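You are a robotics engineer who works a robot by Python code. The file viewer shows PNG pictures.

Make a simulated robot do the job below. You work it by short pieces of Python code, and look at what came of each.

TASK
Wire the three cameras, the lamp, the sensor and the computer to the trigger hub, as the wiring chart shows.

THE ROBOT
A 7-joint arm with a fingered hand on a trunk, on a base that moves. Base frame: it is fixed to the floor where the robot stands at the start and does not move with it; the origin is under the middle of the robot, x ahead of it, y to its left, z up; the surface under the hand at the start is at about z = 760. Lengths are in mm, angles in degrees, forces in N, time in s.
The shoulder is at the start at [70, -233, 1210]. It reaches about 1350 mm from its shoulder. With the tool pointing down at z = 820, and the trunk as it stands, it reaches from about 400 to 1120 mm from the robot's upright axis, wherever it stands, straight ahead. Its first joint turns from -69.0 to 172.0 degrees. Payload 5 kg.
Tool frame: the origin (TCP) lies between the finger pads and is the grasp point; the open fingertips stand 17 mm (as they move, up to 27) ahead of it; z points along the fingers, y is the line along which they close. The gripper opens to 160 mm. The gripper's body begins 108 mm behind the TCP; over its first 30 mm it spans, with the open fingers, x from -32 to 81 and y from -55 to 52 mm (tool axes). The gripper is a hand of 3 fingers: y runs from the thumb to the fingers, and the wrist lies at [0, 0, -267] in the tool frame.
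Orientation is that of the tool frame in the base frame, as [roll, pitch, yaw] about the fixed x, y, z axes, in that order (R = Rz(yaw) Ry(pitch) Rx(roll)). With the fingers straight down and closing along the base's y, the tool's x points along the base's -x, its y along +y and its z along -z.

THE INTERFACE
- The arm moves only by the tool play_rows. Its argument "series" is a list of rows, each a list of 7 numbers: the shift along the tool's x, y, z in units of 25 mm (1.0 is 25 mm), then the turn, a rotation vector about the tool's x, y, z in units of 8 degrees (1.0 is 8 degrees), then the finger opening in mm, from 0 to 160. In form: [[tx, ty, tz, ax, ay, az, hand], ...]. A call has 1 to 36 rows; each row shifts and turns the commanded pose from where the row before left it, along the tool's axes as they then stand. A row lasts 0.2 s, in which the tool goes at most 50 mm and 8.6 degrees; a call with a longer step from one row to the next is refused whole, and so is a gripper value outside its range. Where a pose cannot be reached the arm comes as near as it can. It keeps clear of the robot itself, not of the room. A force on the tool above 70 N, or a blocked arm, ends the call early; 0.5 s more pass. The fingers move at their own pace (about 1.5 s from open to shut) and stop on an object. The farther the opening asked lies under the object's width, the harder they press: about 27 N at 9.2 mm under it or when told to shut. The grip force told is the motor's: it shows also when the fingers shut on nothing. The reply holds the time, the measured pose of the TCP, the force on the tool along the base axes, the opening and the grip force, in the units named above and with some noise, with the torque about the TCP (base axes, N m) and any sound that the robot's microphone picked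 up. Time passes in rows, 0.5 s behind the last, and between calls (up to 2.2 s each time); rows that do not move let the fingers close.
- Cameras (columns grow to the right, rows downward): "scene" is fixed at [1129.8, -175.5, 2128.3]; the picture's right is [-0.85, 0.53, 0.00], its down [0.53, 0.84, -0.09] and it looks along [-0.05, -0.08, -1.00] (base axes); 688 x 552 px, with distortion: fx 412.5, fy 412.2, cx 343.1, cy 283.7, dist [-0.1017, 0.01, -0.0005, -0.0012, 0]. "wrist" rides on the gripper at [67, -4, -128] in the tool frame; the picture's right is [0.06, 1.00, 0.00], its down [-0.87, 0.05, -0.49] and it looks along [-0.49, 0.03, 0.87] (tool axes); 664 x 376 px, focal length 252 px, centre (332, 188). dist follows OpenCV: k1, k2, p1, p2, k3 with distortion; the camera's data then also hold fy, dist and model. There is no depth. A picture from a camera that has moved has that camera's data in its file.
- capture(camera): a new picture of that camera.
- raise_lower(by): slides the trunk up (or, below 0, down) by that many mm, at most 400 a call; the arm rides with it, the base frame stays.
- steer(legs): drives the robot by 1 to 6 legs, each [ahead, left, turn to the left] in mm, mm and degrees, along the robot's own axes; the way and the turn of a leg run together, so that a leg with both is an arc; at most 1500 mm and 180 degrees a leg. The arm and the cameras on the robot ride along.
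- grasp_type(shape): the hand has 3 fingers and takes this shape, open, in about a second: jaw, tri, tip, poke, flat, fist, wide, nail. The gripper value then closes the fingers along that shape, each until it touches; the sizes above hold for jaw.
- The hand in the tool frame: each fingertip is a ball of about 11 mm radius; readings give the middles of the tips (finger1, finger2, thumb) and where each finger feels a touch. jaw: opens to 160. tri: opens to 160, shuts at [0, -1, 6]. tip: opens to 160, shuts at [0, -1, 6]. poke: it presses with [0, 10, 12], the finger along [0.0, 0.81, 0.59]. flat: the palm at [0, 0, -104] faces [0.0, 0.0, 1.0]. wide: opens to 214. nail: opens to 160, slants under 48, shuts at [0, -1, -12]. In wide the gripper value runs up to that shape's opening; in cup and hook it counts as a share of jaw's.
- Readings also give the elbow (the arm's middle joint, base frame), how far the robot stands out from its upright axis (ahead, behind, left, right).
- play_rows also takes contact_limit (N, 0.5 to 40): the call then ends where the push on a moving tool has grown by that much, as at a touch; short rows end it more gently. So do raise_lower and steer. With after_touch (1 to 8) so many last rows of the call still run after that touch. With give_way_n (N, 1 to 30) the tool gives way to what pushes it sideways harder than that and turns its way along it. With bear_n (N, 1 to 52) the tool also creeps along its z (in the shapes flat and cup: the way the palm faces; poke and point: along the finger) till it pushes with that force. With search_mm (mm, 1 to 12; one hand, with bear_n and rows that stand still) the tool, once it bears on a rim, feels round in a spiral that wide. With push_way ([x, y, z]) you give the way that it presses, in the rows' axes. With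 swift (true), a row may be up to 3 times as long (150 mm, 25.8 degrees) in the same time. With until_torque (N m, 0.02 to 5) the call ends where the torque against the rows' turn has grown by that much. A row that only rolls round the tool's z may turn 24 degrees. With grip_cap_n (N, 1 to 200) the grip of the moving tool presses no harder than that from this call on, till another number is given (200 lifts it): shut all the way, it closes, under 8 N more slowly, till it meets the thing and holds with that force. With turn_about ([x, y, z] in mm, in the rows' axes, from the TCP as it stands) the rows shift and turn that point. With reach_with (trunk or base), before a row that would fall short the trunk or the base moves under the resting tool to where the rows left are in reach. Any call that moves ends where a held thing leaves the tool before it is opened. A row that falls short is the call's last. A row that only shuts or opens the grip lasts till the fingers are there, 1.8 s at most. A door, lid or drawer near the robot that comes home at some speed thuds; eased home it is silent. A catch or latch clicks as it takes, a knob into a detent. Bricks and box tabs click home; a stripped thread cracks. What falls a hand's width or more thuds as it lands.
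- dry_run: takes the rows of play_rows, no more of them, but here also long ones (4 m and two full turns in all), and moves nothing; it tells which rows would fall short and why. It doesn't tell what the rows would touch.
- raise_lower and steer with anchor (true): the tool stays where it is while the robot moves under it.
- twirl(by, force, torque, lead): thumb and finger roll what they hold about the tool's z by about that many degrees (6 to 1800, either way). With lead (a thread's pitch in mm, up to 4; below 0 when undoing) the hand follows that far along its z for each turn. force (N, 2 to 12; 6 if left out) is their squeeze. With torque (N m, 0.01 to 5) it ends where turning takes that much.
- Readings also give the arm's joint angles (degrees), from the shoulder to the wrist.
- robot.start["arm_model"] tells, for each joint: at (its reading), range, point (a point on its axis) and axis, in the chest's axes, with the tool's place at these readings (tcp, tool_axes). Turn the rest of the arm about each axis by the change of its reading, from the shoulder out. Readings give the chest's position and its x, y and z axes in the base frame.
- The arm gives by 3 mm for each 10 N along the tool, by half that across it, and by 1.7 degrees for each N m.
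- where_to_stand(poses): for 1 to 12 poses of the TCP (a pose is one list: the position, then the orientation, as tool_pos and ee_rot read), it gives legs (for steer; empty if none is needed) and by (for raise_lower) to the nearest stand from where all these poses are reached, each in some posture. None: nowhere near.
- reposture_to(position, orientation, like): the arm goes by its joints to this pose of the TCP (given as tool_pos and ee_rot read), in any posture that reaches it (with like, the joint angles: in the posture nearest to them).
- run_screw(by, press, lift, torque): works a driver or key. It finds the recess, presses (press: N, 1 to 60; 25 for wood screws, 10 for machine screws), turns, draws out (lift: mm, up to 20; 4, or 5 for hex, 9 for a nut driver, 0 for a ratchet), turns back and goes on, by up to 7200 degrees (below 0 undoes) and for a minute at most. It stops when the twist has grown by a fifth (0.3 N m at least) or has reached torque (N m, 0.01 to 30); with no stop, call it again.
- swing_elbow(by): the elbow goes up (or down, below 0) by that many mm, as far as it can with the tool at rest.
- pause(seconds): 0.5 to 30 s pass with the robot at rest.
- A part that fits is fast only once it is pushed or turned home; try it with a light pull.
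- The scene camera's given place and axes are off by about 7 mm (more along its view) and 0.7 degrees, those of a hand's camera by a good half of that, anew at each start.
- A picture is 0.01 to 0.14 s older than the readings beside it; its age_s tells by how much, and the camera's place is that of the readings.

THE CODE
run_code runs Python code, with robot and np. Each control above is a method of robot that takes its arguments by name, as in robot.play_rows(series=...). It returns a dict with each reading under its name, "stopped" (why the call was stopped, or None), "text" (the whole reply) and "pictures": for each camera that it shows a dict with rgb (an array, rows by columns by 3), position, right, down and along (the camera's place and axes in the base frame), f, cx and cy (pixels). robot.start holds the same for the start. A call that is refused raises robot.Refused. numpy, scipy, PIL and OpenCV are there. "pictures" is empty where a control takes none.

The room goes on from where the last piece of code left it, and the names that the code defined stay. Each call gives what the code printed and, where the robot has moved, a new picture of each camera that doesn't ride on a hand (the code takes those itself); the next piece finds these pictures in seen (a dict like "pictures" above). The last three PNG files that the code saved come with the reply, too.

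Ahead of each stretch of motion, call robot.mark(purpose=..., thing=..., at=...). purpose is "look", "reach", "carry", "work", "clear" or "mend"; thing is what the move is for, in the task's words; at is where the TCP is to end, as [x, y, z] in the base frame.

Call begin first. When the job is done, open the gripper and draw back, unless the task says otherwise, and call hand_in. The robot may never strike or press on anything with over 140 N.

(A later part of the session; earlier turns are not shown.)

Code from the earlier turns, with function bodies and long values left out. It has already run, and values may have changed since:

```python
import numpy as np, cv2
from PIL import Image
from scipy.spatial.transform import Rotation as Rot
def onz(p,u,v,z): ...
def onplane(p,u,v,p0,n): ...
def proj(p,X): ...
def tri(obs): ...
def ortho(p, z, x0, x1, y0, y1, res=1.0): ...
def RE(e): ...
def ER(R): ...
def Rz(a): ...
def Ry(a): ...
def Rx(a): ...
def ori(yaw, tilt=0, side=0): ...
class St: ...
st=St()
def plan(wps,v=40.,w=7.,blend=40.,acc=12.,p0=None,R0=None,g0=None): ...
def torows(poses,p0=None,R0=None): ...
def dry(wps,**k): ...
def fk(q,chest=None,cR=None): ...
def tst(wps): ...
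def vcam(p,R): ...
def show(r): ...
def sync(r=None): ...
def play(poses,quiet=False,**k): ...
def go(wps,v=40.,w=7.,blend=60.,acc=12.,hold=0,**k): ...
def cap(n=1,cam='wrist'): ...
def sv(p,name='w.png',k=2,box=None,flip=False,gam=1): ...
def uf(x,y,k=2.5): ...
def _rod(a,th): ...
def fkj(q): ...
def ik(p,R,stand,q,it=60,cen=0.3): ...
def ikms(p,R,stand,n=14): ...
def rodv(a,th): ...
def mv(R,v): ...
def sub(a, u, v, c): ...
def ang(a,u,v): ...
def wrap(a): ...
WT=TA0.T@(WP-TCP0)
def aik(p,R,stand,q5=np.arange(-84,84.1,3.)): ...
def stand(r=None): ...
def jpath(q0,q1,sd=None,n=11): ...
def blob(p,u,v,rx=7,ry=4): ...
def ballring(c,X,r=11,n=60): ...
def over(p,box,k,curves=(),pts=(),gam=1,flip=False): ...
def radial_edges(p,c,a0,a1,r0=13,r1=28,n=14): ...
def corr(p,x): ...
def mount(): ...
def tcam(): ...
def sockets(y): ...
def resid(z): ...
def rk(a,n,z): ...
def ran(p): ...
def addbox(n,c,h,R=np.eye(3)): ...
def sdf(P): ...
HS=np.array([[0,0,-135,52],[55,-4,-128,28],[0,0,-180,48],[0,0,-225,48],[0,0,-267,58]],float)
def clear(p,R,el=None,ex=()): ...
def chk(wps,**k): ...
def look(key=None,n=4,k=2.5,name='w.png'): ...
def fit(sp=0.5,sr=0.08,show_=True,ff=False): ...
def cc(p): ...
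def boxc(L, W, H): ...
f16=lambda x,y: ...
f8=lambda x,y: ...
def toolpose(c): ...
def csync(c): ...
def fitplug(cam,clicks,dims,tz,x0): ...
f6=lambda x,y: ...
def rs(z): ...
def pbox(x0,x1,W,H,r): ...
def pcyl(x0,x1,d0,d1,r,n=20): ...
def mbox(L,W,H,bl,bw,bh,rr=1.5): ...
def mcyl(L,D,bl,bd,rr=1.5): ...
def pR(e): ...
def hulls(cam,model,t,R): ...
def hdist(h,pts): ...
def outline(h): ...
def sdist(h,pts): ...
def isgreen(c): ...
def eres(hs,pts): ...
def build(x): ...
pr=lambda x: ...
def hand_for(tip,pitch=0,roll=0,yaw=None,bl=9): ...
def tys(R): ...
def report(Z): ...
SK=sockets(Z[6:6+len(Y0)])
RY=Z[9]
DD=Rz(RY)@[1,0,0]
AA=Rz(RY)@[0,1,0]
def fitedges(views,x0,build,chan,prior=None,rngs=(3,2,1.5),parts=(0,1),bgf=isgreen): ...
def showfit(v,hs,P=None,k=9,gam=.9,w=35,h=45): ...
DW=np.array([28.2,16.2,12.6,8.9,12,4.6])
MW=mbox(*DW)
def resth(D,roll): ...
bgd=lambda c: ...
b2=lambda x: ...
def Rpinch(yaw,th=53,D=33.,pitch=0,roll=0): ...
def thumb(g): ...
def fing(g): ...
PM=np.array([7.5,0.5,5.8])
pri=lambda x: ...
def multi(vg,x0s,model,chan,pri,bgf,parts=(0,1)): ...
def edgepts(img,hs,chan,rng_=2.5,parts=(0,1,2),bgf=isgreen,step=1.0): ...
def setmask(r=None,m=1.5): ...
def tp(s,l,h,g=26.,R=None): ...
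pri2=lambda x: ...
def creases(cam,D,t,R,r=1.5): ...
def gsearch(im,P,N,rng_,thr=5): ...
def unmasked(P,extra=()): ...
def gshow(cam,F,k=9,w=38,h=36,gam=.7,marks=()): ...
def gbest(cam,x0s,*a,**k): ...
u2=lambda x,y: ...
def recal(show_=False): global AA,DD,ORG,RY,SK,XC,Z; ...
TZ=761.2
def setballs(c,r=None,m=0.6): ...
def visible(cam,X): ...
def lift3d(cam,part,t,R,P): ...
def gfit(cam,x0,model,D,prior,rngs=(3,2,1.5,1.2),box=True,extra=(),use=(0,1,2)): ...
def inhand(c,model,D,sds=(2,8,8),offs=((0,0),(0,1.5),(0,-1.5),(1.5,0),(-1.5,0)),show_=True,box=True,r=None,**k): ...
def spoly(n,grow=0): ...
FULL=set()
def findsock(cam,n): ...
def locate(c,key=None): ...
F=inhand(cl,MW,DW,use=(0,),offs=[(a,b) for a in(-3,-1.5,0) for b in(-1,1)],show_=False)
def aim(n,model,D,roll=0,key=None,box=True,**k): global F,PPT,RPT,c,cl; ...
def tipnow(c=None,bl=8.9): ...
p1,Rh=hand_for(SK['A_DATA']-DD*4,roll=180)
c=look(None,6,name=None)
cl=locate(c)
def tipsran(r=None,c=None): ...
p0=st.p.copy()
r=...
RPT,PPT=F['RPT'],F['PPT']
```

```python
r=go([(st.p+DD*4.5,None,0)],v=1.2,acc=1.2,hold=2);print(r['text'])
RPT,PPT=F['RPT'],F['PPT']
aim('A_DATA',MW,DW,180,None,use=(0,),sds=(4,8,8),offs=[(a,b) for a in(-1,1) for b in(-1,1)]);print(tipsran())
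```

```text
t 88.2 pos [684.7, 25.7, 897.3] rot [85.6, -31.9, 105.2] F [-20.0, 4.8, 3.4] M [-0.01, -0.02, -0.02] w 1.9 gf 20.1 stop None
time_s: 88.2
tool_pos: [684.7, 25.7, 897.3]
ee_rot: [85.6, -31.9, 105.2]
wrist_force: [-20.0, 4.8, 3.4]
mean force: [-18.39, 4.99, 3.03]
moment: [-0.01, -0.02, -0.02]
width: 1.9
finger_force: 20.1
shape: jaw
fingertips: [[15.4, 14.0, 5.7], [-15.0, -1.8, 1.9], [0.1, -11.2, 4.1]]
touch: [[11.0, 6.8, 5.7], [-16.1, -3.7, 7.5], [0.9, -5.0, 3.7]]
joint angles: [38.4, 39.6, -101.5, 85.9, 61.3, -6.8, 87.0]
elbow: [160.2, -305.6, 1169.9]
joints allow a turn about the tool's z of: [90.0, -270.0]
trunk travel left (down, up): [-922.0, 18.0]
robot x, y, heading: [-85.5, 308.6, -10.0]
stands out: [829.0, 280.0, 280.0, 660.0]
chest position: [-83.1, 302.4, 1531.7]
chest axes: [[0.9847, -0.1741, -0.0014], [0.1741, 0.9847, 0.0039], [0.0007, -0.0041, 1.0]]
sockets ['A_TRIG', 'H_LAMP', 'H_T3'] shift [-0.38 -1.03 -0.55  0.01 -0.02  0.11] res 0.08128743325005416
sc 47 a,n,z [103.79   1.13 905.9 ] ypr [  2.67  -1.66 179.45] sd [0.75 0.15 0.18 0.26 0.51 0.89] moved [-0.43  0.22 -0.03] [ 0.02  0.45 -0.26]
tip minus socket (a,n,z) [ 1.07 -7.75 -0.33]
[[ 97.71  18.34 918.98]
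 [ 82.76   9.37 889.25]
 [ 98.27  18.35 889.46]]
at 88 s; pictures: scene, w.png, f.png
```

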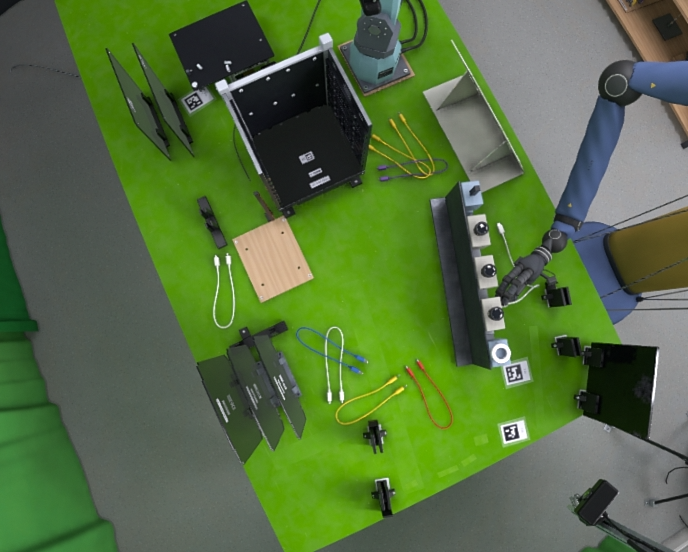

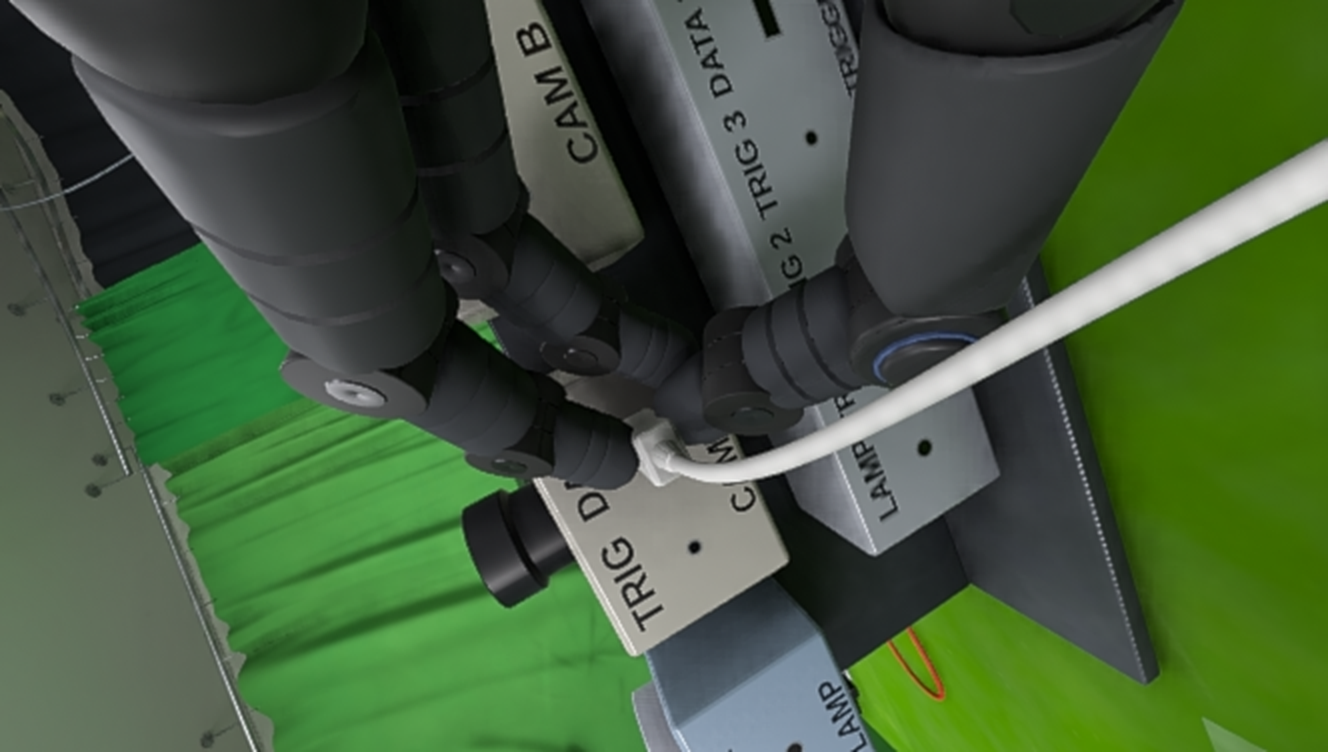

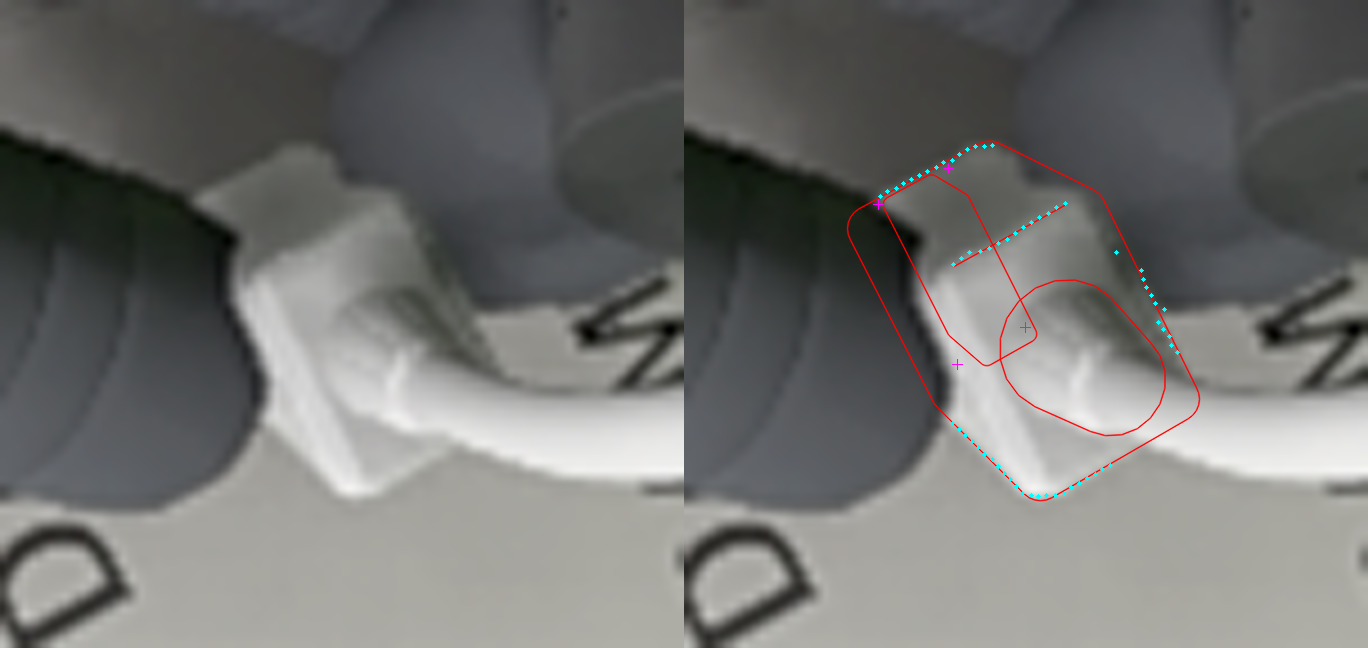

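```python
def fn(r): 
    f=np.array(r.get('mean force',r['wrist_force']));return np.array([f@AA,-f@DD,f[2]])
def state(tag=''):
    c_=cap(2);cl_=locate_q(c_);p,R=toolpose(cl_);print(tag,'F(a,n,z)',fn(st.last),'tcp',ran(p),'cmd',ran(st.p),st.last['stopped']);return cl_
import io,contextlib
def locate_q(c):
    with contextlib.redirect_stdout(io.StringIO()): return locate(c)
state('now')
for d in(6,2.5,2):
    r=go([(st.p-DD*d,None,0)],v=2,acc=2,hold=3,quiet=True);cl=state(d)
    if fn(r)[1]<-3.5: break
print(r['text'][-200:])
RPT,PPT=F['RPT'],F['PPT']
aim('A_DATA',MW,DW,180,None,use=(0,),sds=(4,8,8),offs=[(a,b) for a in(-1,1) for b in(-1,1)])
```

```text
now F(a,n,z) [-2.97 18.82  3.03] tcp [ 90.61  18.46 898.61] cmd [ 90.61  18.46 898.61] None
6 F(a,n,z) [-1.16  7.25 -0.64] tcp [ 90.67  18.86 898.74] cmd [ 90.61  24.46 898.61] None
2.5 F(a,n,z) [-0.87  2.16 -0.8 ] tcp [ 91.    19.38 899.51] cmd [ 90.61  26.96 898.61] None
2 F(a,n,z) [-0.93 -2.43 -1.46] tcp [ 91.58  20.32 899.84] cmd [ 90.61  28.96 898.61] None
heading: [-85.4, 308.6, -10.0]
stands out: [829.0, 280.0, 280.0, 661.0]
chest position: [-80.4, 300.8, 1531.2]
chest axes: [[0.9847, -0.1741, -0.0038], [0.1741, 0.9847, 0.0042], [0.003, -0.0048, 1.0]]
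sockets ['A_TRIG', 'H_LAMP', 'H_T3'] shift [ 0.72 -1.05 -0.72  0.03 -0.   -0.02] res 0.05967402320041515
sc 48 a,n,z [104.04   0.63 907.02] ypr [ -0.03   1.25 178.24] sd [0.83 0.17 0.22 0.25 0.57 0.89] moved [2.24 0.71 0.16] [-2.34  2.88 -1.18]
tip minus socket (a,n,z) [ 0.89 -8.27  0.34]
at 92 s; pictures: scene, w.png, f.png
```

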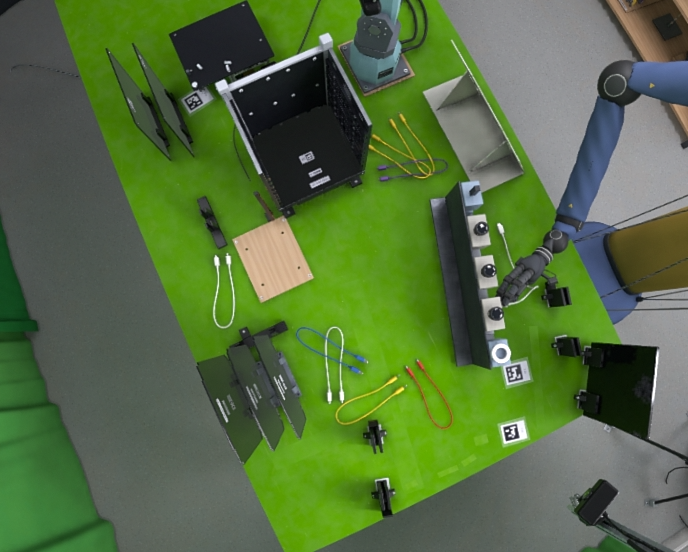

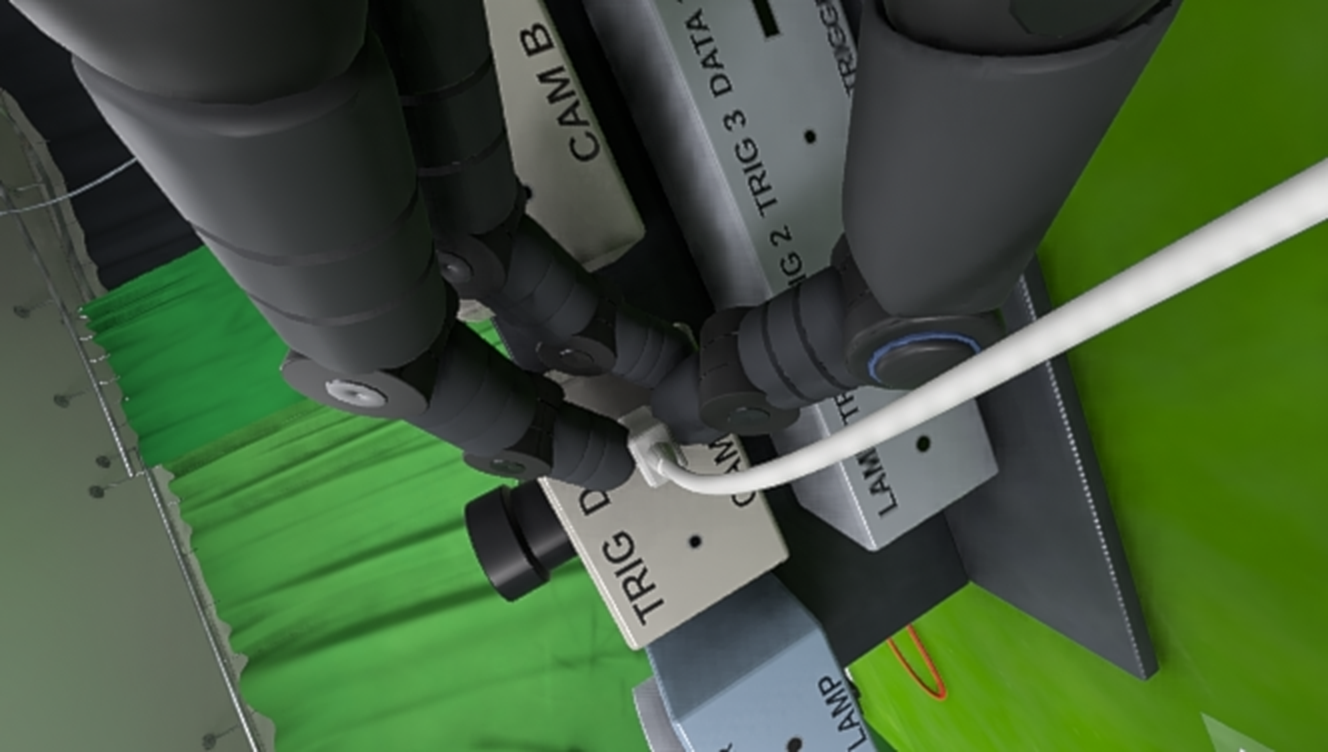

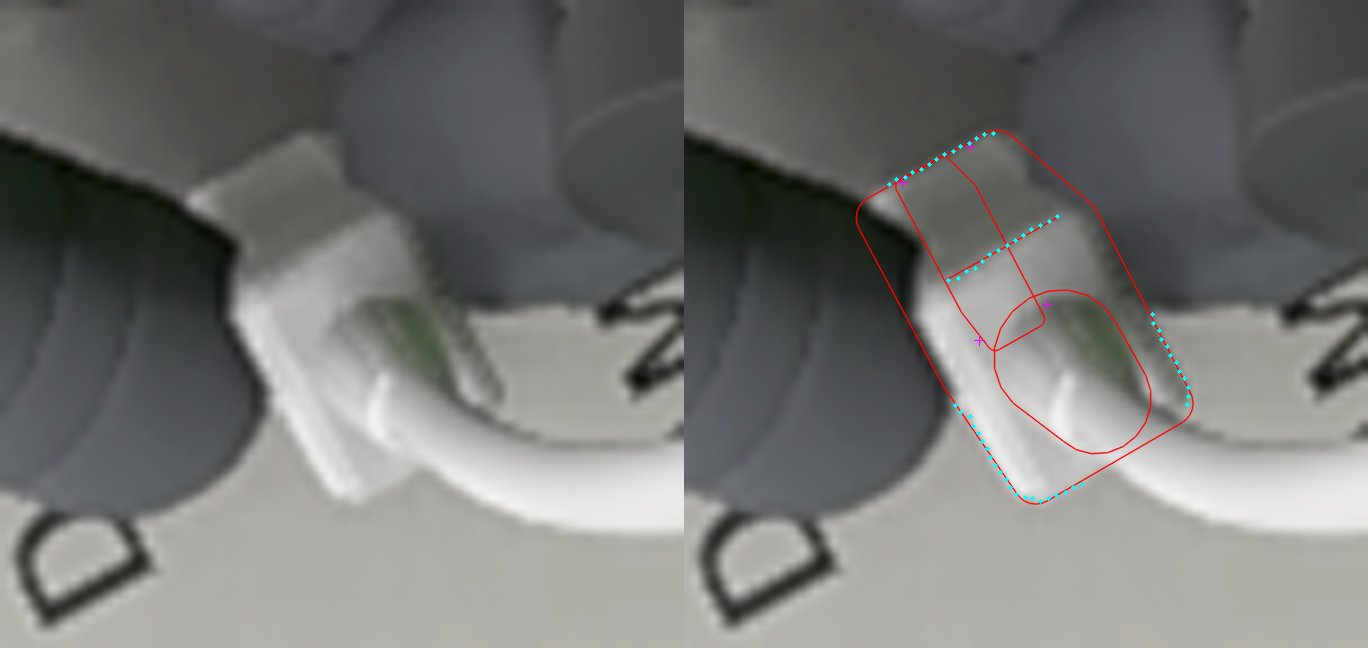

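```python
csync(cl);r=go([(st.p-DD*1.0,None,0)],v=2,acc=2,hold=3,quiet=True);cl=state('pull')
Fp=fn(r)[1]
if Fp<-3.3:
    robot.mark(purpose='clear',thing='white lead at CAM A DATA',at=(st.p-DD*50).tolist())
    r=go([(st.p+DD*(-Fp/2.1),None,0)],v=3,acc=3,quiet=True)
    r=play([(st.p,st.R,28.)]);
    r=go([(st.p-DD*18-AA*22,None,30),(st.p-DD*45-AA*60,None,30)],v=12,acc=5,blend=10,hold=2)
    c=look(None,8,k=2)
```

```text
pull F(a,n,z) [-0.07 -4.5  -0.82] tcp [ 91.58  20.45 899.61] cmd [ 91.59  21.31 899.83] None
t 94.8 pos [678.3, 30.7, 896.3] rot [85.9, -32.2, 104.9] F [-10.6, 6.9, -4.2] M [0.05, 0.02, -0.14] w 31.4 gf 0.1 stop None
t 96.9 pos [617.5, -8.4, 898.6] rot [85.8, -32.0, 104.9] F [0.3, 0.4, 0.2] M [0.04, -0.01, -0.04] w 30.0 gf 0.1 stop None
at 97 s; pictures: scene, w.png
```

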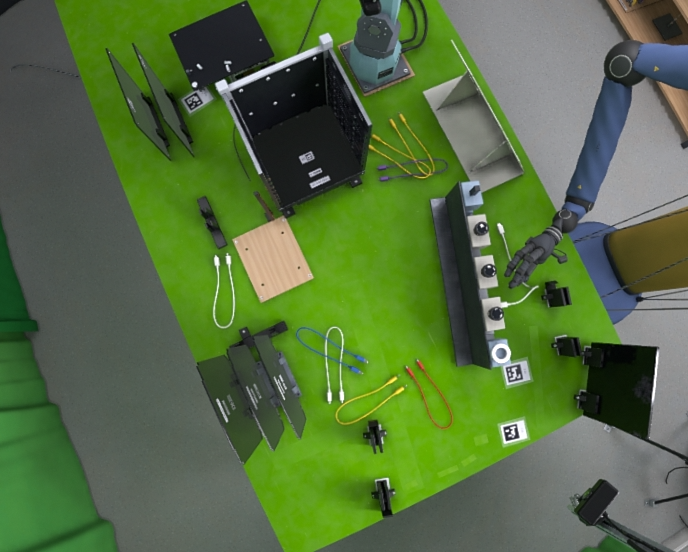

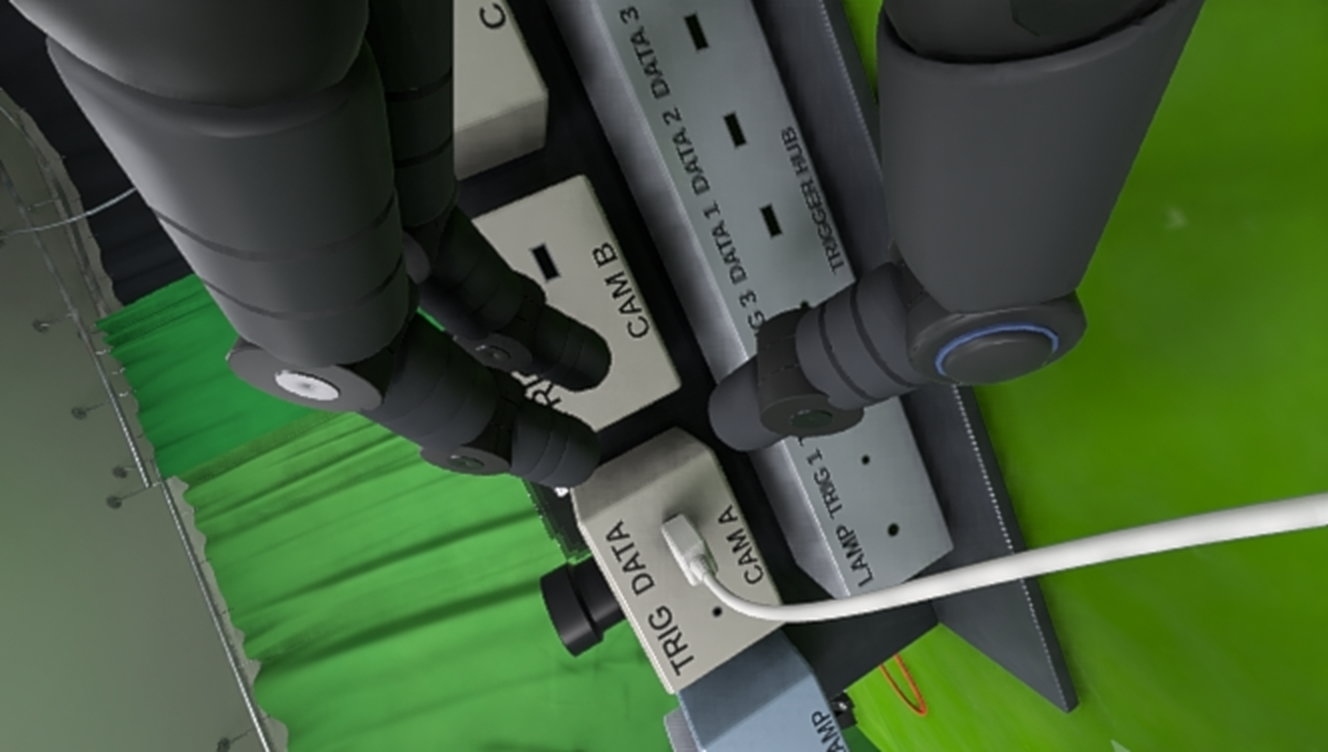

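```python
FULL.add('A_DATA')
def seated(c,n,model,D,roll=0,box=True,use=(0,),show_=True):
    vg=cc(locate_q(c));setballs(c);x0=np.r_[SK[n],RY,0,roll]
    F=gbest(vg,[x0,x0-np.r_[DD*3,0,0,0]],model,D,lambda x:[((x[:3]-SK[n])@AA)/.5,(x[2]-SK[n][2])/.5,(x[3]-RY)/1.5,x[4]/1.5,(x[5]-roll)/2],box=box,use=use)
    print(n,'sc %.0f'%F['sc'],'offset a,n,z',ran(F['x'][:3])-ran(SK[n]),F['x'][3:]-x0[3:],'sd',F['sd'][:3])
    if show_:Image.fromarray(gshow(vg,F,w=30,h=28,k=10)).save('f.png')
    return F
seated(c,'A_DATA',MW,DW)
def top(x0=270,x1=770,y0=-350,y1=250,res=0.65,z=767):
    global SC
    SC=cap(4,'scene');Image.fromarray(ortho(SC,z,x0,x1,y0,y1,res)).save('o.png')
top()
```

```text
A_DATA sc 44 offset a,n,z [ 2.51 -1.29 -0.17] [-0.84  0.48 -0.32] sd [1.74 0.18 0.09]
at 97 s; pictures: f.png, o.png
```

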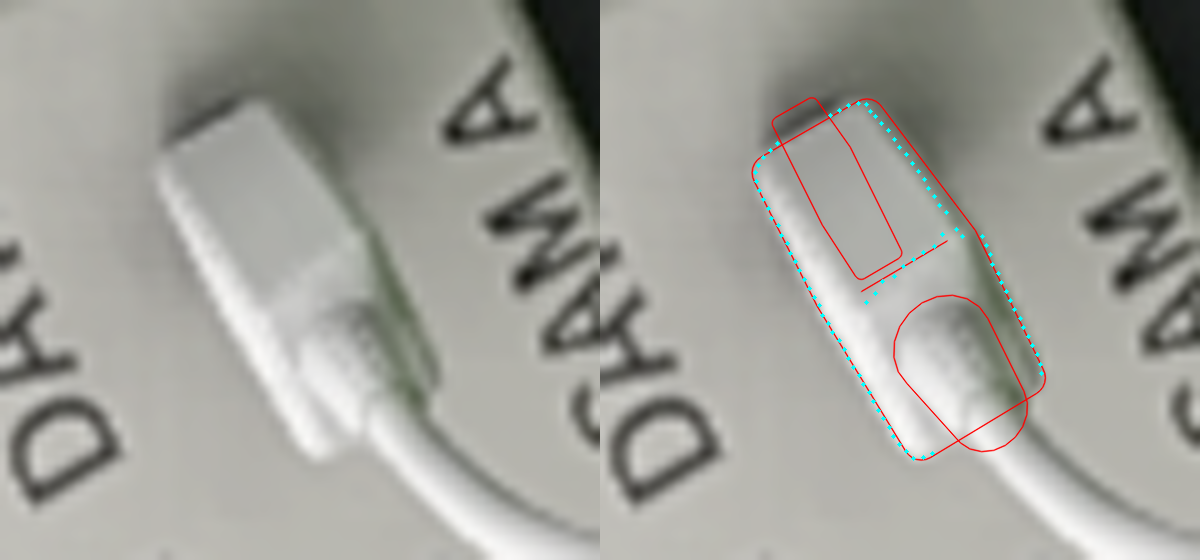

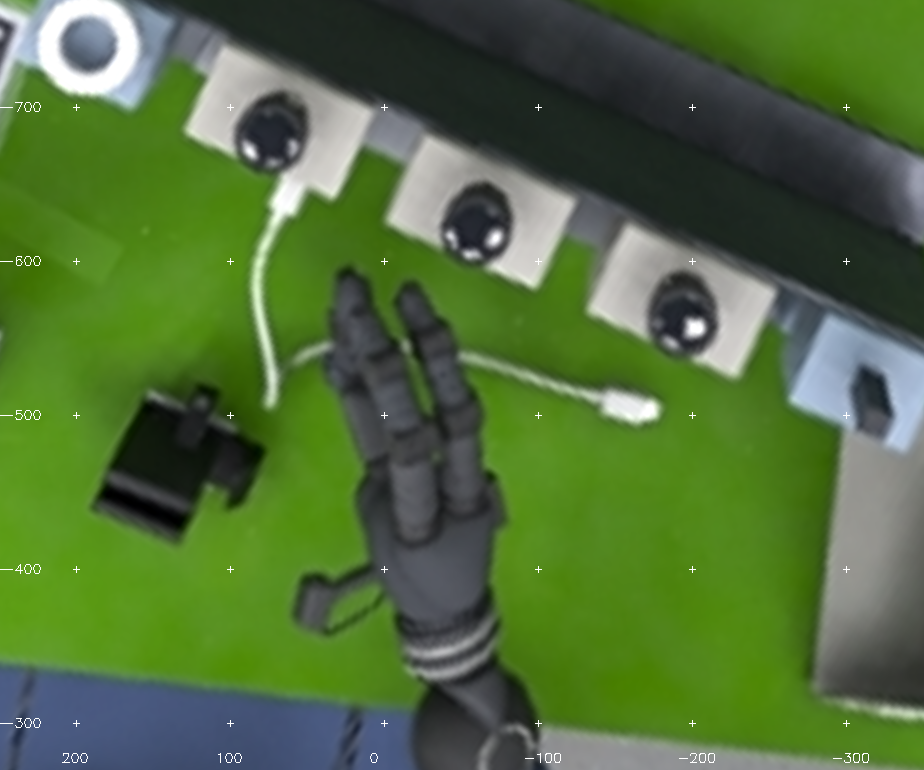

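```python
def gpose(pf,yaw,W,s=-23.5,th=53,dz=0,pitch=0):
    """hand pose with thumb and lower finger shut on a plug of width W whose front face is at pf"""
    D=W+17.5;G=np.sqrt(D*D-225-4);R=Rpinch(yaw,th,D,pitch=pitch,roll=-4.4)
    f=np.array([15,G/2+1.6,6.2])
    return np.r_[pf[:2],TZ+dz]+Rz(yaw)@[s,W/2+8.5,10.3]-R@f,R
def opening(W): return float(np.sqrt((W+6.5+23)**2-225)-22)
pf=np.array([502,-174.,0]);yw=-103
pg,Rg=gpose(pf,yw,16);pre=pg+[0,0,38]-Rz(yw)@[15,0,0]
print(pg,opening(16),'wrist',ran(pg+Rg@WT),clear(pg,Rg));print(aik(pg,Rg,stand())[:40:5].round())
wps=[(rk(-40,130,905),ori(-60,50),25),(pre,Rg,opening(16))]
chk(wps+[(pg,Rg,21)],v=25,w=7);
```

```text
[ 502.91 -149.56  781.04] 20.9563732174866 wrist [ 64.41 153.9  941.88] (35, 'holder1')
[]
29 clear (13, 'holder1') | would fall short: row 22, 23, 24, 25, 26 (row 22: joint 6 at its end (1 is at the shoulder); short by 14.0 mm and 7.0 degrees; another posture of the arm reaches the last pose; with reach_with the robot looks for a place from whic
at 97 s; pictures: scene
```

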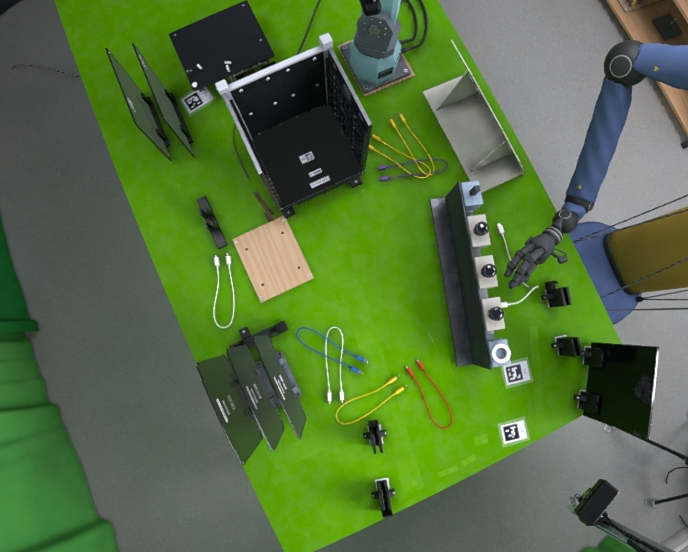

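```python
def best(p,R,sd,zmin=1000,cl=True):
    o=aik(p,R,sd,np.arange(-84,84.1,6.));o=o[o[:,10]>zmin]
    for q in o[:12]:
        if not cl or clear(p,R,q[8:])[0]>10 or clear(p,R,q[8:])[0]>=clear(p,R)[0]-1: return q
    return None
def marg(poses,sd,**k):
    out=[]
    for p,R in poses:
        q=best(p,R,sd,**k);out.append(-1 if q is None else q[7])
        if q is None: break
    return out
def stands(poses,xs=(-250,-150,-85,0,50),ys=(-100,100,200,309,400,500,600),hs=(-60,-40,-25,-10,10,30,60),zs=(1250,1400,1530),n=10,w=0.02,**k):
    s0=np.array(stand());res=[]
    for x in xs:
      for y in ys:
        if x>305+0.115*y-283: continue
        for h in hs:
          for z in zs:
            m=marg(poses,(x,y,h,z),**k)
            if min(m)>0: res.append((min(min(m),25)-w*(np.hypot(x-s0[0],y-s0[1])+4*abs(h-s0[2])+0.5*abs(z-s0[3])),(x,y,h,z),np.round(m).tolist()))
    res.sort(key=lambda a:-a[0])
    for r_ in res[:n]:print(round(r_[0],1),r_[1],r_[2])
    return res
def ipose(n,W=16,roll=0,th=53,back=0):
    R=pR([RY,0,roll])@Rpinch(0,th,W+17.5,roll=-4.4);return SK[n]-DD*(23.5+back)+pR([RY,0,roll])@[0,0,5]-R@PM,R
for y_ in range(-180,180,20):
    q=best(*gpose(rk(-100,130,0),y_,16),stand(),cl=False);print(y_,None if q is None else q[:8].round().astype(int).tolist(),end='; ')
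print()
stands([(pg,Rg),ipose('H_D2')]);
```

```text
-180 None; -160 [69, -11, 137, 39, 72, 69, -27, 10]; -140 None; -120 None; -100 None; -80 [30, 33, -76, 95, 0, -110, 64, 5]; -60 [40, 40, -96, 102, 0, -100, 65, 15]; -40 [59, 37, -119, 105, -54, -87, 120, 28]; -20 [3, 46, -59, 108, 42, -47, -24, 36]; 0 [38, 59, -106, 107, 36, -36, -1, 37]; 20 [-17, 27, 2, 102, -36, -18, -44, 42]; 40 [-3, 52, -27, 95, -30, 3, -35, 49]; 60 [30, 61, -71, 86, -24, 23, -34, 58]; 80 [52, 55, -97, 75, -30, 40, -45, 50]; 100 [61, 45, -107, 62, -48, 52, -67, 36]; 120 [68, 30, -127, 47, -60, 66, -91, 20]; 140 [57, 20, -145, 20, 78, 106, 23, 2]; 160 None; 
18.9 (-250, 500, -10, 1530) [24.0, 36.0]
18.7 (-250, 500, -25, 1530) [28.0, 47.0]
18.3 (-250, 600, -10, 1530) [34.0, 51.0]
18.2 (-250, 400, -25, 1530) [23.0, 48.0]
17.8 (-150, 600, -25, 1530) [30.0, 60.0]
17.3 (-150, 500, -40, 1530) [24.0, 41.0]
17.0 (-150, 600, -10, 1530) [23.0, 61.0]
16.8 (-85, 600, -40, 1530) [30.0, 48.0]
16.7 (-250, 600, 10, 1530) [28.0, 66.0]
16.6 (-150, 600, -40, 1530) [26.0, 42.0]
at 97 s; pictures: none, as the robot has not moved
```

```python
ins={'LAMP':ipose('H_LAMP',12),'D2':ipose('H_D2'),'PC':ipose('PC'),'POWER':ipose('POWER',12),'CT':ipose('C_TRIG',12),'B+':ipose('B_DATA',12,90),'C-':ipose('C_DATA',12,-90),'OUT-':ipose('OUT',10,-90),'OUT0':ipose('OUT',12,0)}
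print({k:clear(*v) for k,v in ins.items()})
for sd in [stand(),(-200,450,-15,1530),(-200,550,-20,1530),(-100,600,-30,1530),(-250,500,-10,1530),(-250,400,-25,1530)]:
    print(sd,{k:int(marg([v],sd)[0]) for k,v in ins.items()})
    print('   ',{y_:int(marg([gpose(rk(-100,130,0),y_,16)],sd,cl=False)[0]) for y_ in range(-160,180,20)})
```

```text
{'LAMP': (36, 'holder1'), 'D2': (61, 'holder1'), 'PC': (10, 'chart'), 'POWER': (72, 'panel'), 'CT': (96, 'lens-124'), 'B+': (70, 'chart'), 'C-': (-4, 'holder1'), 'OUT-': (67, 'holder1'), 'OUT0': (-5, 'chart')}
(-85.4, 308.6, -10.0, 1531.6) {'LAMP': 43, 'D2': 42, 'PC': 41, 'POWER': 35, 'CT': 31, 'B+': 51, 'C-': 3, 'OUT-': 2, 'OUT0': 31}
    {-160: 10, -140: -1, -120: -1, -100: -1, -80: 4, -60: 15, -40: 27, -20: 36, 0: 37, 20: 42, 40: 49, 60: 57, 80: 50, 100: 36, 120: 19, 140: 1, 160: -1}
(-200, 450, -15, 1530) {'LAMP': 50, 'D2': 60, 'PC': 62, 'POWER': 46, 'CT': 10, 'B+': 63, 'C-': 24, 'OUT-': 28, 'OUT0': 53}
    {-160: -1, -140: 10, -120: 6, -100: 10, -80: 19, -60: 35, -40: 52, -20: 50, 0: 54, 20: 61, 40: 66, 60: 53, 80: 31, 100: -1, 120: -1, 140: -1, 160: -1}
(-200, 550, -20, 1530) {'LAMP': 49, 'D2': 63, 'PC': 67, 'POWER': 47, 'CT': 60, 'B+': 57, 'C-': 26, 'OUT-': 31, 'OUT0': 65}
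    {-160: -1, -140: -1, -120: 19, -100: 20, -80: 30, -60: 46, -40: 58, -20: 58, 0: 63, 20: 69, 40: 54, 60: 33, 80: -1, 100: -1, 120: -1, 140: -1, 160: -1}
(-100, 600, -30, 1530) {'LAMP': 46, 'D2': 61, 'PC': 67, 'POWER': 46, 'CT': 58, 'B+': 58, 'C-': 30, 'OUT-': 35, 'OUT0': 64}
    {-160: -1, -140: 14, -120: 16, -100: 19, -80: 32, -60: 48, -40: 27, -20: 56, 0: 63, 20: 66, 40: 52, 60: 31, 80: -1, 100: -1, 120: -1, 140: -1, 160: -1}
(-250, 500, -10, 1530) {'LAMP': 54, 'D2': 36, 'PC': 70, 'POWER': 51, 'CT': 51, 'B+': 61, 'C-': 26, 'OUT-': 30, 'OUT0': 61}
    {-160: -1, -140: -1, -120: 18, -100: 16, -80: 26, -60: 42, -40: 57, -20: 56, 0: 60, 20: 68, 40: 60, 60: 42, 80: -1, 100: -1, 120: -1, 140: -1, 160: -1}
(-250, 400, -25, 1530) {'LAMP': 31, 'D2': 48, 'PC': 54, 'POWER': 27, 'CT': 54, 'B+': 51, 'C-': 25, 'OUT-': 21, 'OUT0': 40}
    {-160: -1, -140: -1, -120: 9, -100: 19, -80: 24, -60: 36, -40: 51, -20: 57, 0: 60, 20: 63, 40: 60, 60: 43, 80: 11, 100: -1, 120: -1, 140: -1, 160: -1}
at 97 s; pictures: none, as the robot has not moved
```

```python
def legs_to(pts,s0=None):
    x,y,h=(stand() if s0 is None else s0)[:3];L=[]
    for X,Y,H in pts:
        d=H-h;v=Rz(-(h+d/2))@[X-x,Y-y,0]/np.sinc(np.radians(d)/2/np.pi);L.append([float(v[0]),float(v[1]),float(d)]);x,y,h=X,Y,H
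    return L
def drive(*pts,**k):
    r=robot.steer(legs=legs_to(pts),**k);st.last=r;sync();show(r);print(r['robot x, y, heading'])
    if r['stopped']:print(r['text'])
    return r
def trunk(z,**k):
    r=robot.raise_lower(by=float(z-stand()[3]),**k);st.last=r;sync();show(r);return r
robot.mark(purpose='reach',thing='white lead, second plug',at=pg.tolist())
wps=[(rk(-30,110,1010),Rpinch(-45,45,roll=-4),opening(16))]
chk(wps,v=35)
r=go(wps,v=35)
r=drive((-200,530,-20))
wps=[(pre+[0,10,70],Rg,None),(pre,Rg,None)]
chk(wps+[(pg,Rg,21)],v=30,w=7);print(r['joint angles'],r['elbow'])
```

```text
17 clear (54, 'holder1') | every row is in reach
t 101.7 pos [550.7, -45.6, 1009.8] rot [157.9, 39.8, 102.6] F [0.7, 0.7, -0.7] M [0.01, 0.01, -0.04] w 22.8 gf 0.1 stop None
t 103.9 pos [363.7, 76.1, 1010.4] rot [158.0, 40.0, 92.7] F [0.1, 0.0, 0.4] M [0.0, 0.0, -0.03] w 22.8 gf 0.0 stop None
[-200.7, 530.4, -20.1]
15 clear (35, 'holder1') | every row is in reach
[11.2, 24.1, -25.5, 122.7, -51.8, -106.5, 45.8] [-160.2, 40.7, 1028.6]
at 104 s; pictures: scene
```

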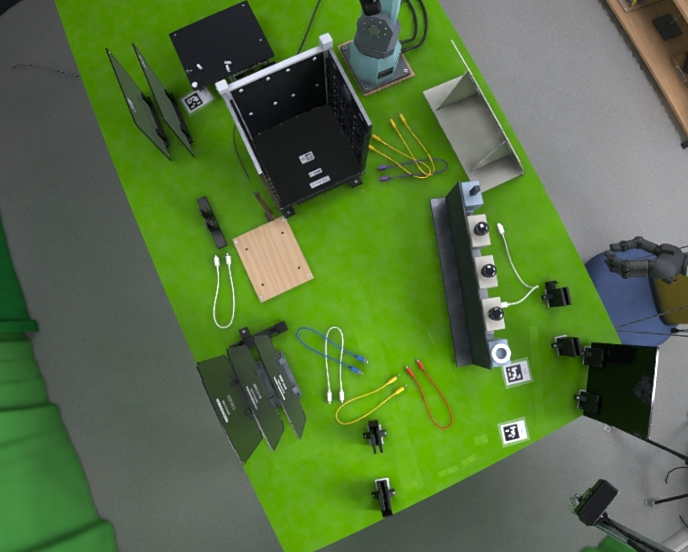

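```python
addbox('holder1',[492,122,818],[22,42,58],Rz(-24));addbox('holder2',[548,272,818],[25,42,58],Rz(-30))
HS[:,3]=[48,24,44,40,48]
def clear(p,R,el=None,ex=()):
    P=np.array(p)+HS[:,:3]@R.T;r=HS[:,3]
    if el is not None:
        w=np.array(p)+R@WT;t=np.linspace(0,1,9)[:,None];P=np.vstack([P,w*(1-t)+np.array(el)*t]);r=np.r_[r,np.linspace(48,70,9)]
    o={n:(d-r).min() for n,d in sdf(P).items() if n not in ex};n=min(o,key=o.get);return round(float(o[n])),n
def post(r=None):
    r=st.last if r is None else r;print('q',r['joint angles'],'elbow',r['elbow'],'clear',clear(np.array(r['tool_pos']),RE(r['ee_rot']),r['elbow']))
r=go([(pre+[-10,20,90],Rg,None)],v=30,w=7);post()
if clear(pg,Rg,np.array(r['elbow'])-[0,0,40])[0]>10:
    r=go([(pre,Rg,None)],v=20,acc=6,hold=3);post()
```

```text
t 106.6 pos [497.1, -116.0, 907.8] rot [152.7, 46.8, 41.8] F [-0.5, 0.4, -0.1] M [0.0, -0.02, -0.01] w 22.8 gf 0.0 stop None
q [36.7, 20.7, -39.4, 72.2, -39.6, -112.6, 76.0] elbow [47.4, 7.4, 1122.7] clear (82, 'holder1')
t 108.9 pos [506.9, -137.2, 819.2] rot [152.6, 47.0, 41.8] F [-1.2, 0.2, -0.3] M [-0.02, 0.0, -0.02] w 22.8 gf 0.1 stop None
q [41.0, 20.4, -50.7, 58.8, -35.9, -100.6, 80.3] elbow [78.8, 6.3, 1142.1] clear (55, 'holder1')
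at 109 s; pictures: scene
```

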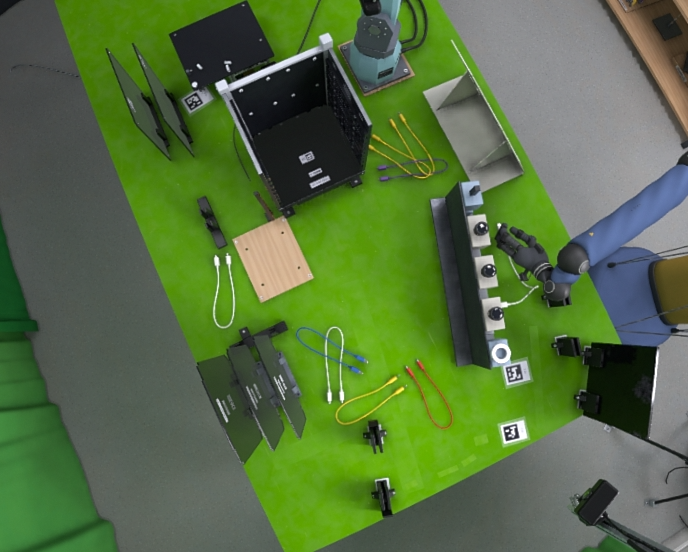

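```python
def ontable(c,pf,yaw,model,D,rolls=(0,),box=True,spread=(0,),use=(0,1),tz=None,sz=0.7,sp=3,**k):
    vg=cc(c);setballs(c);tz=TZ if tz is None else tz
    hh=(lambda r:resth(D,r)) if box else (lambda r:D[1]/2)
    pri=lambda x:[(x[2]+D[0]*np.sin(np.radians(x[4]))*(x[4]<0)-tz-hh(x[5]))/sz,x[4]/sp]+([] if box else [x[5]/0.01])
    x0s=[np.r_[(np.array(pf)+Rz(yaw)@[a,b,0])[:2],tz+hh(ro),yaw,0,ro] for ro in rolls for a in spread for b in spread]
    F=gbest(vg,x0s,model,D,pri,box=box,use=use,rngs=(5,3,2,1.5,1.2),**k);x=F['x']
    print('sc %.0f'%F['sc'],x,'sd',F['sd'],'ran',ran(x[:3]));Image.fromarray(gshow(vg,F)).save('f.png');csync(c);return F
c=look(None,8,k=2)
F=ontable(c,pf,yw,MW,DW,rolls=(0,),spread=(-4,0,4))
```

```text
sc 75 [ 500.21 -166.27  766.21 -105.2     0.57    0.19] sd [0.35 1.07 0.5  0.35 0.35 0.72] ran [-160.62  108.    766.21]
at 109 s; pictures: w.png, f.png
```

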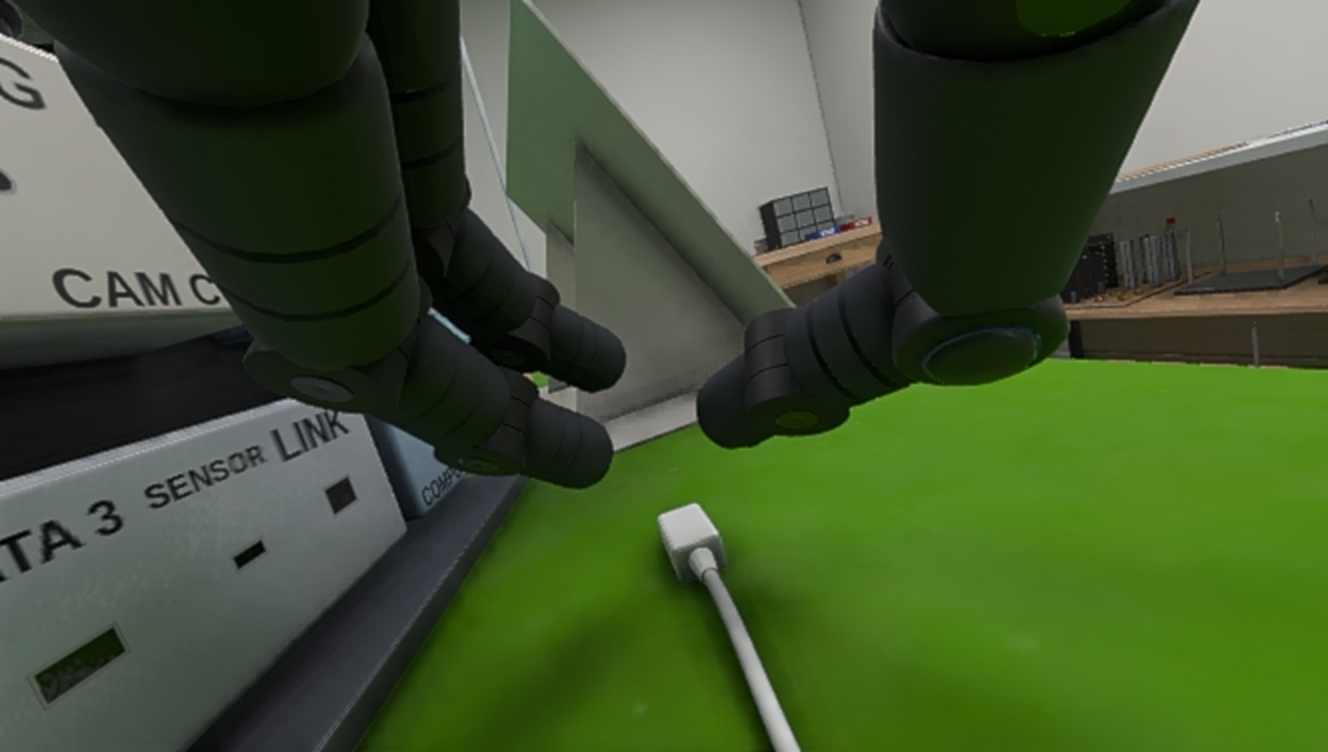

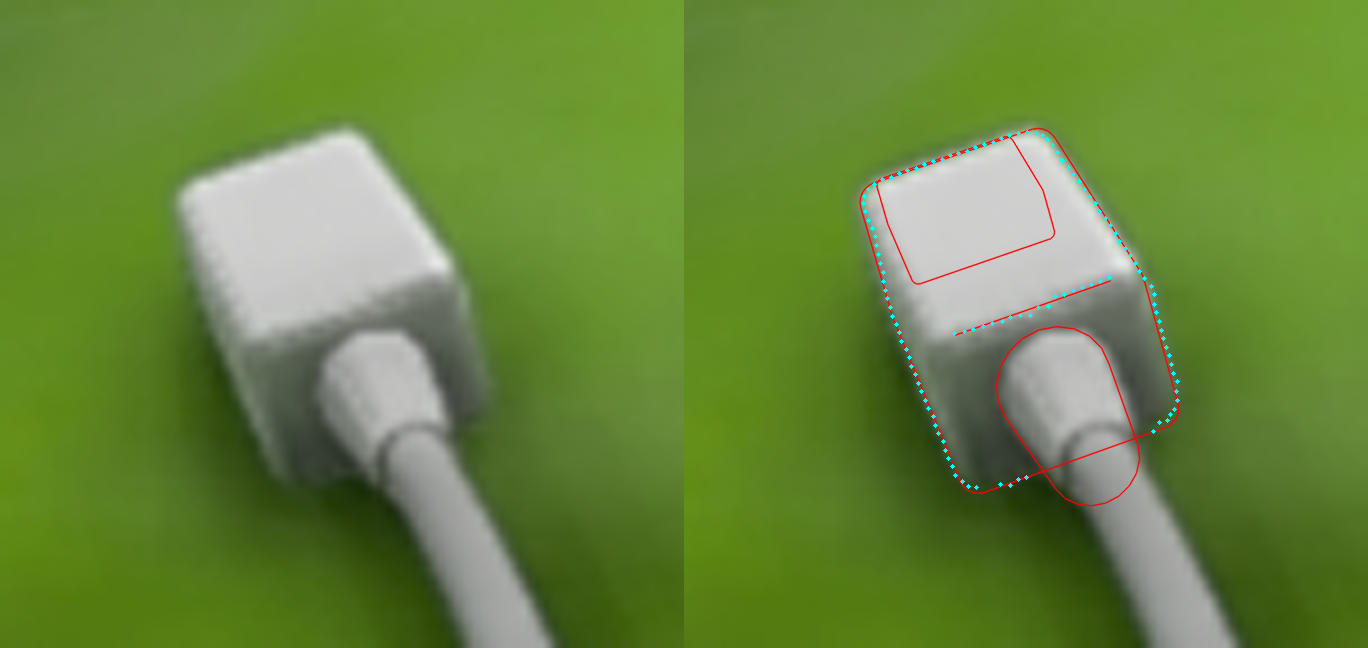

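```python
DW=np.array([28.,16.0,12.4,9,12,4.5]);MW=mbox(*DW,rr=1.7)
cl=locate(c);F=ontable(cl,F['x'][:3],F['x'][3],MW,DW,use=(0,))
pf,yw=F['x'][:3],F['x'][3]
pg,Rg=gpose(pf,yw,16)
r=go([(pg+[0,0,14],Rg,None),(pg+[0,0,4.5],Rg,None)],v=10,acc=4,blend=10,hold=3);print(r.get('touch'))
c=look(None,6,name=None);cl=locate(c);F=ontable(cl,pf,yw,MW,DW,use=(0,))
def tips_in(pf,yw,c=None):
    p,R=(st.p,st.R) if c is None else toolpose(c)
    return np.array([Rz(yw).T@(p+R@np.array(t)-[pf[0],pf[1],TZ]) for t in st.last['fingertips']])
print(tips_in(F['x'][:3],F['x'][3]))
```

```text
sockets [] shift [0. 0. 0. 0. 0. 0.] res None
sc 64 [ 501.16 -163.74  767.2  -105.06    1.42    0.07] sd [0.31 0.91 0.42 0.37 0.48 0.88] ran [-157.92  108.16  767.2 ]
t 110.6 pos [503.5, -137.5, 786.0] rot [151.9, 47.5, 39.3] F [-0.1, -0.5, -0.8] M [-0.01, 0.01, 0.0] w 22.8 gf 0.0 stop None
None
sockets [] shift [0. 0. 0. 0. 0. 0.] res None
sc 75 [ 500.21 -166.54  766.62 -105.26    0.32    0.05] sd [0.3  0.9  0.22 0.35 0.22 0.55] ran [-160.86  107.88  766.62]
[[-25.56  21.58  16.34]
 [ -9.04   9.23  37.04]
 [-29.09 -25.86  14.44]]
at 111 s; pictures: scene, f.png
```

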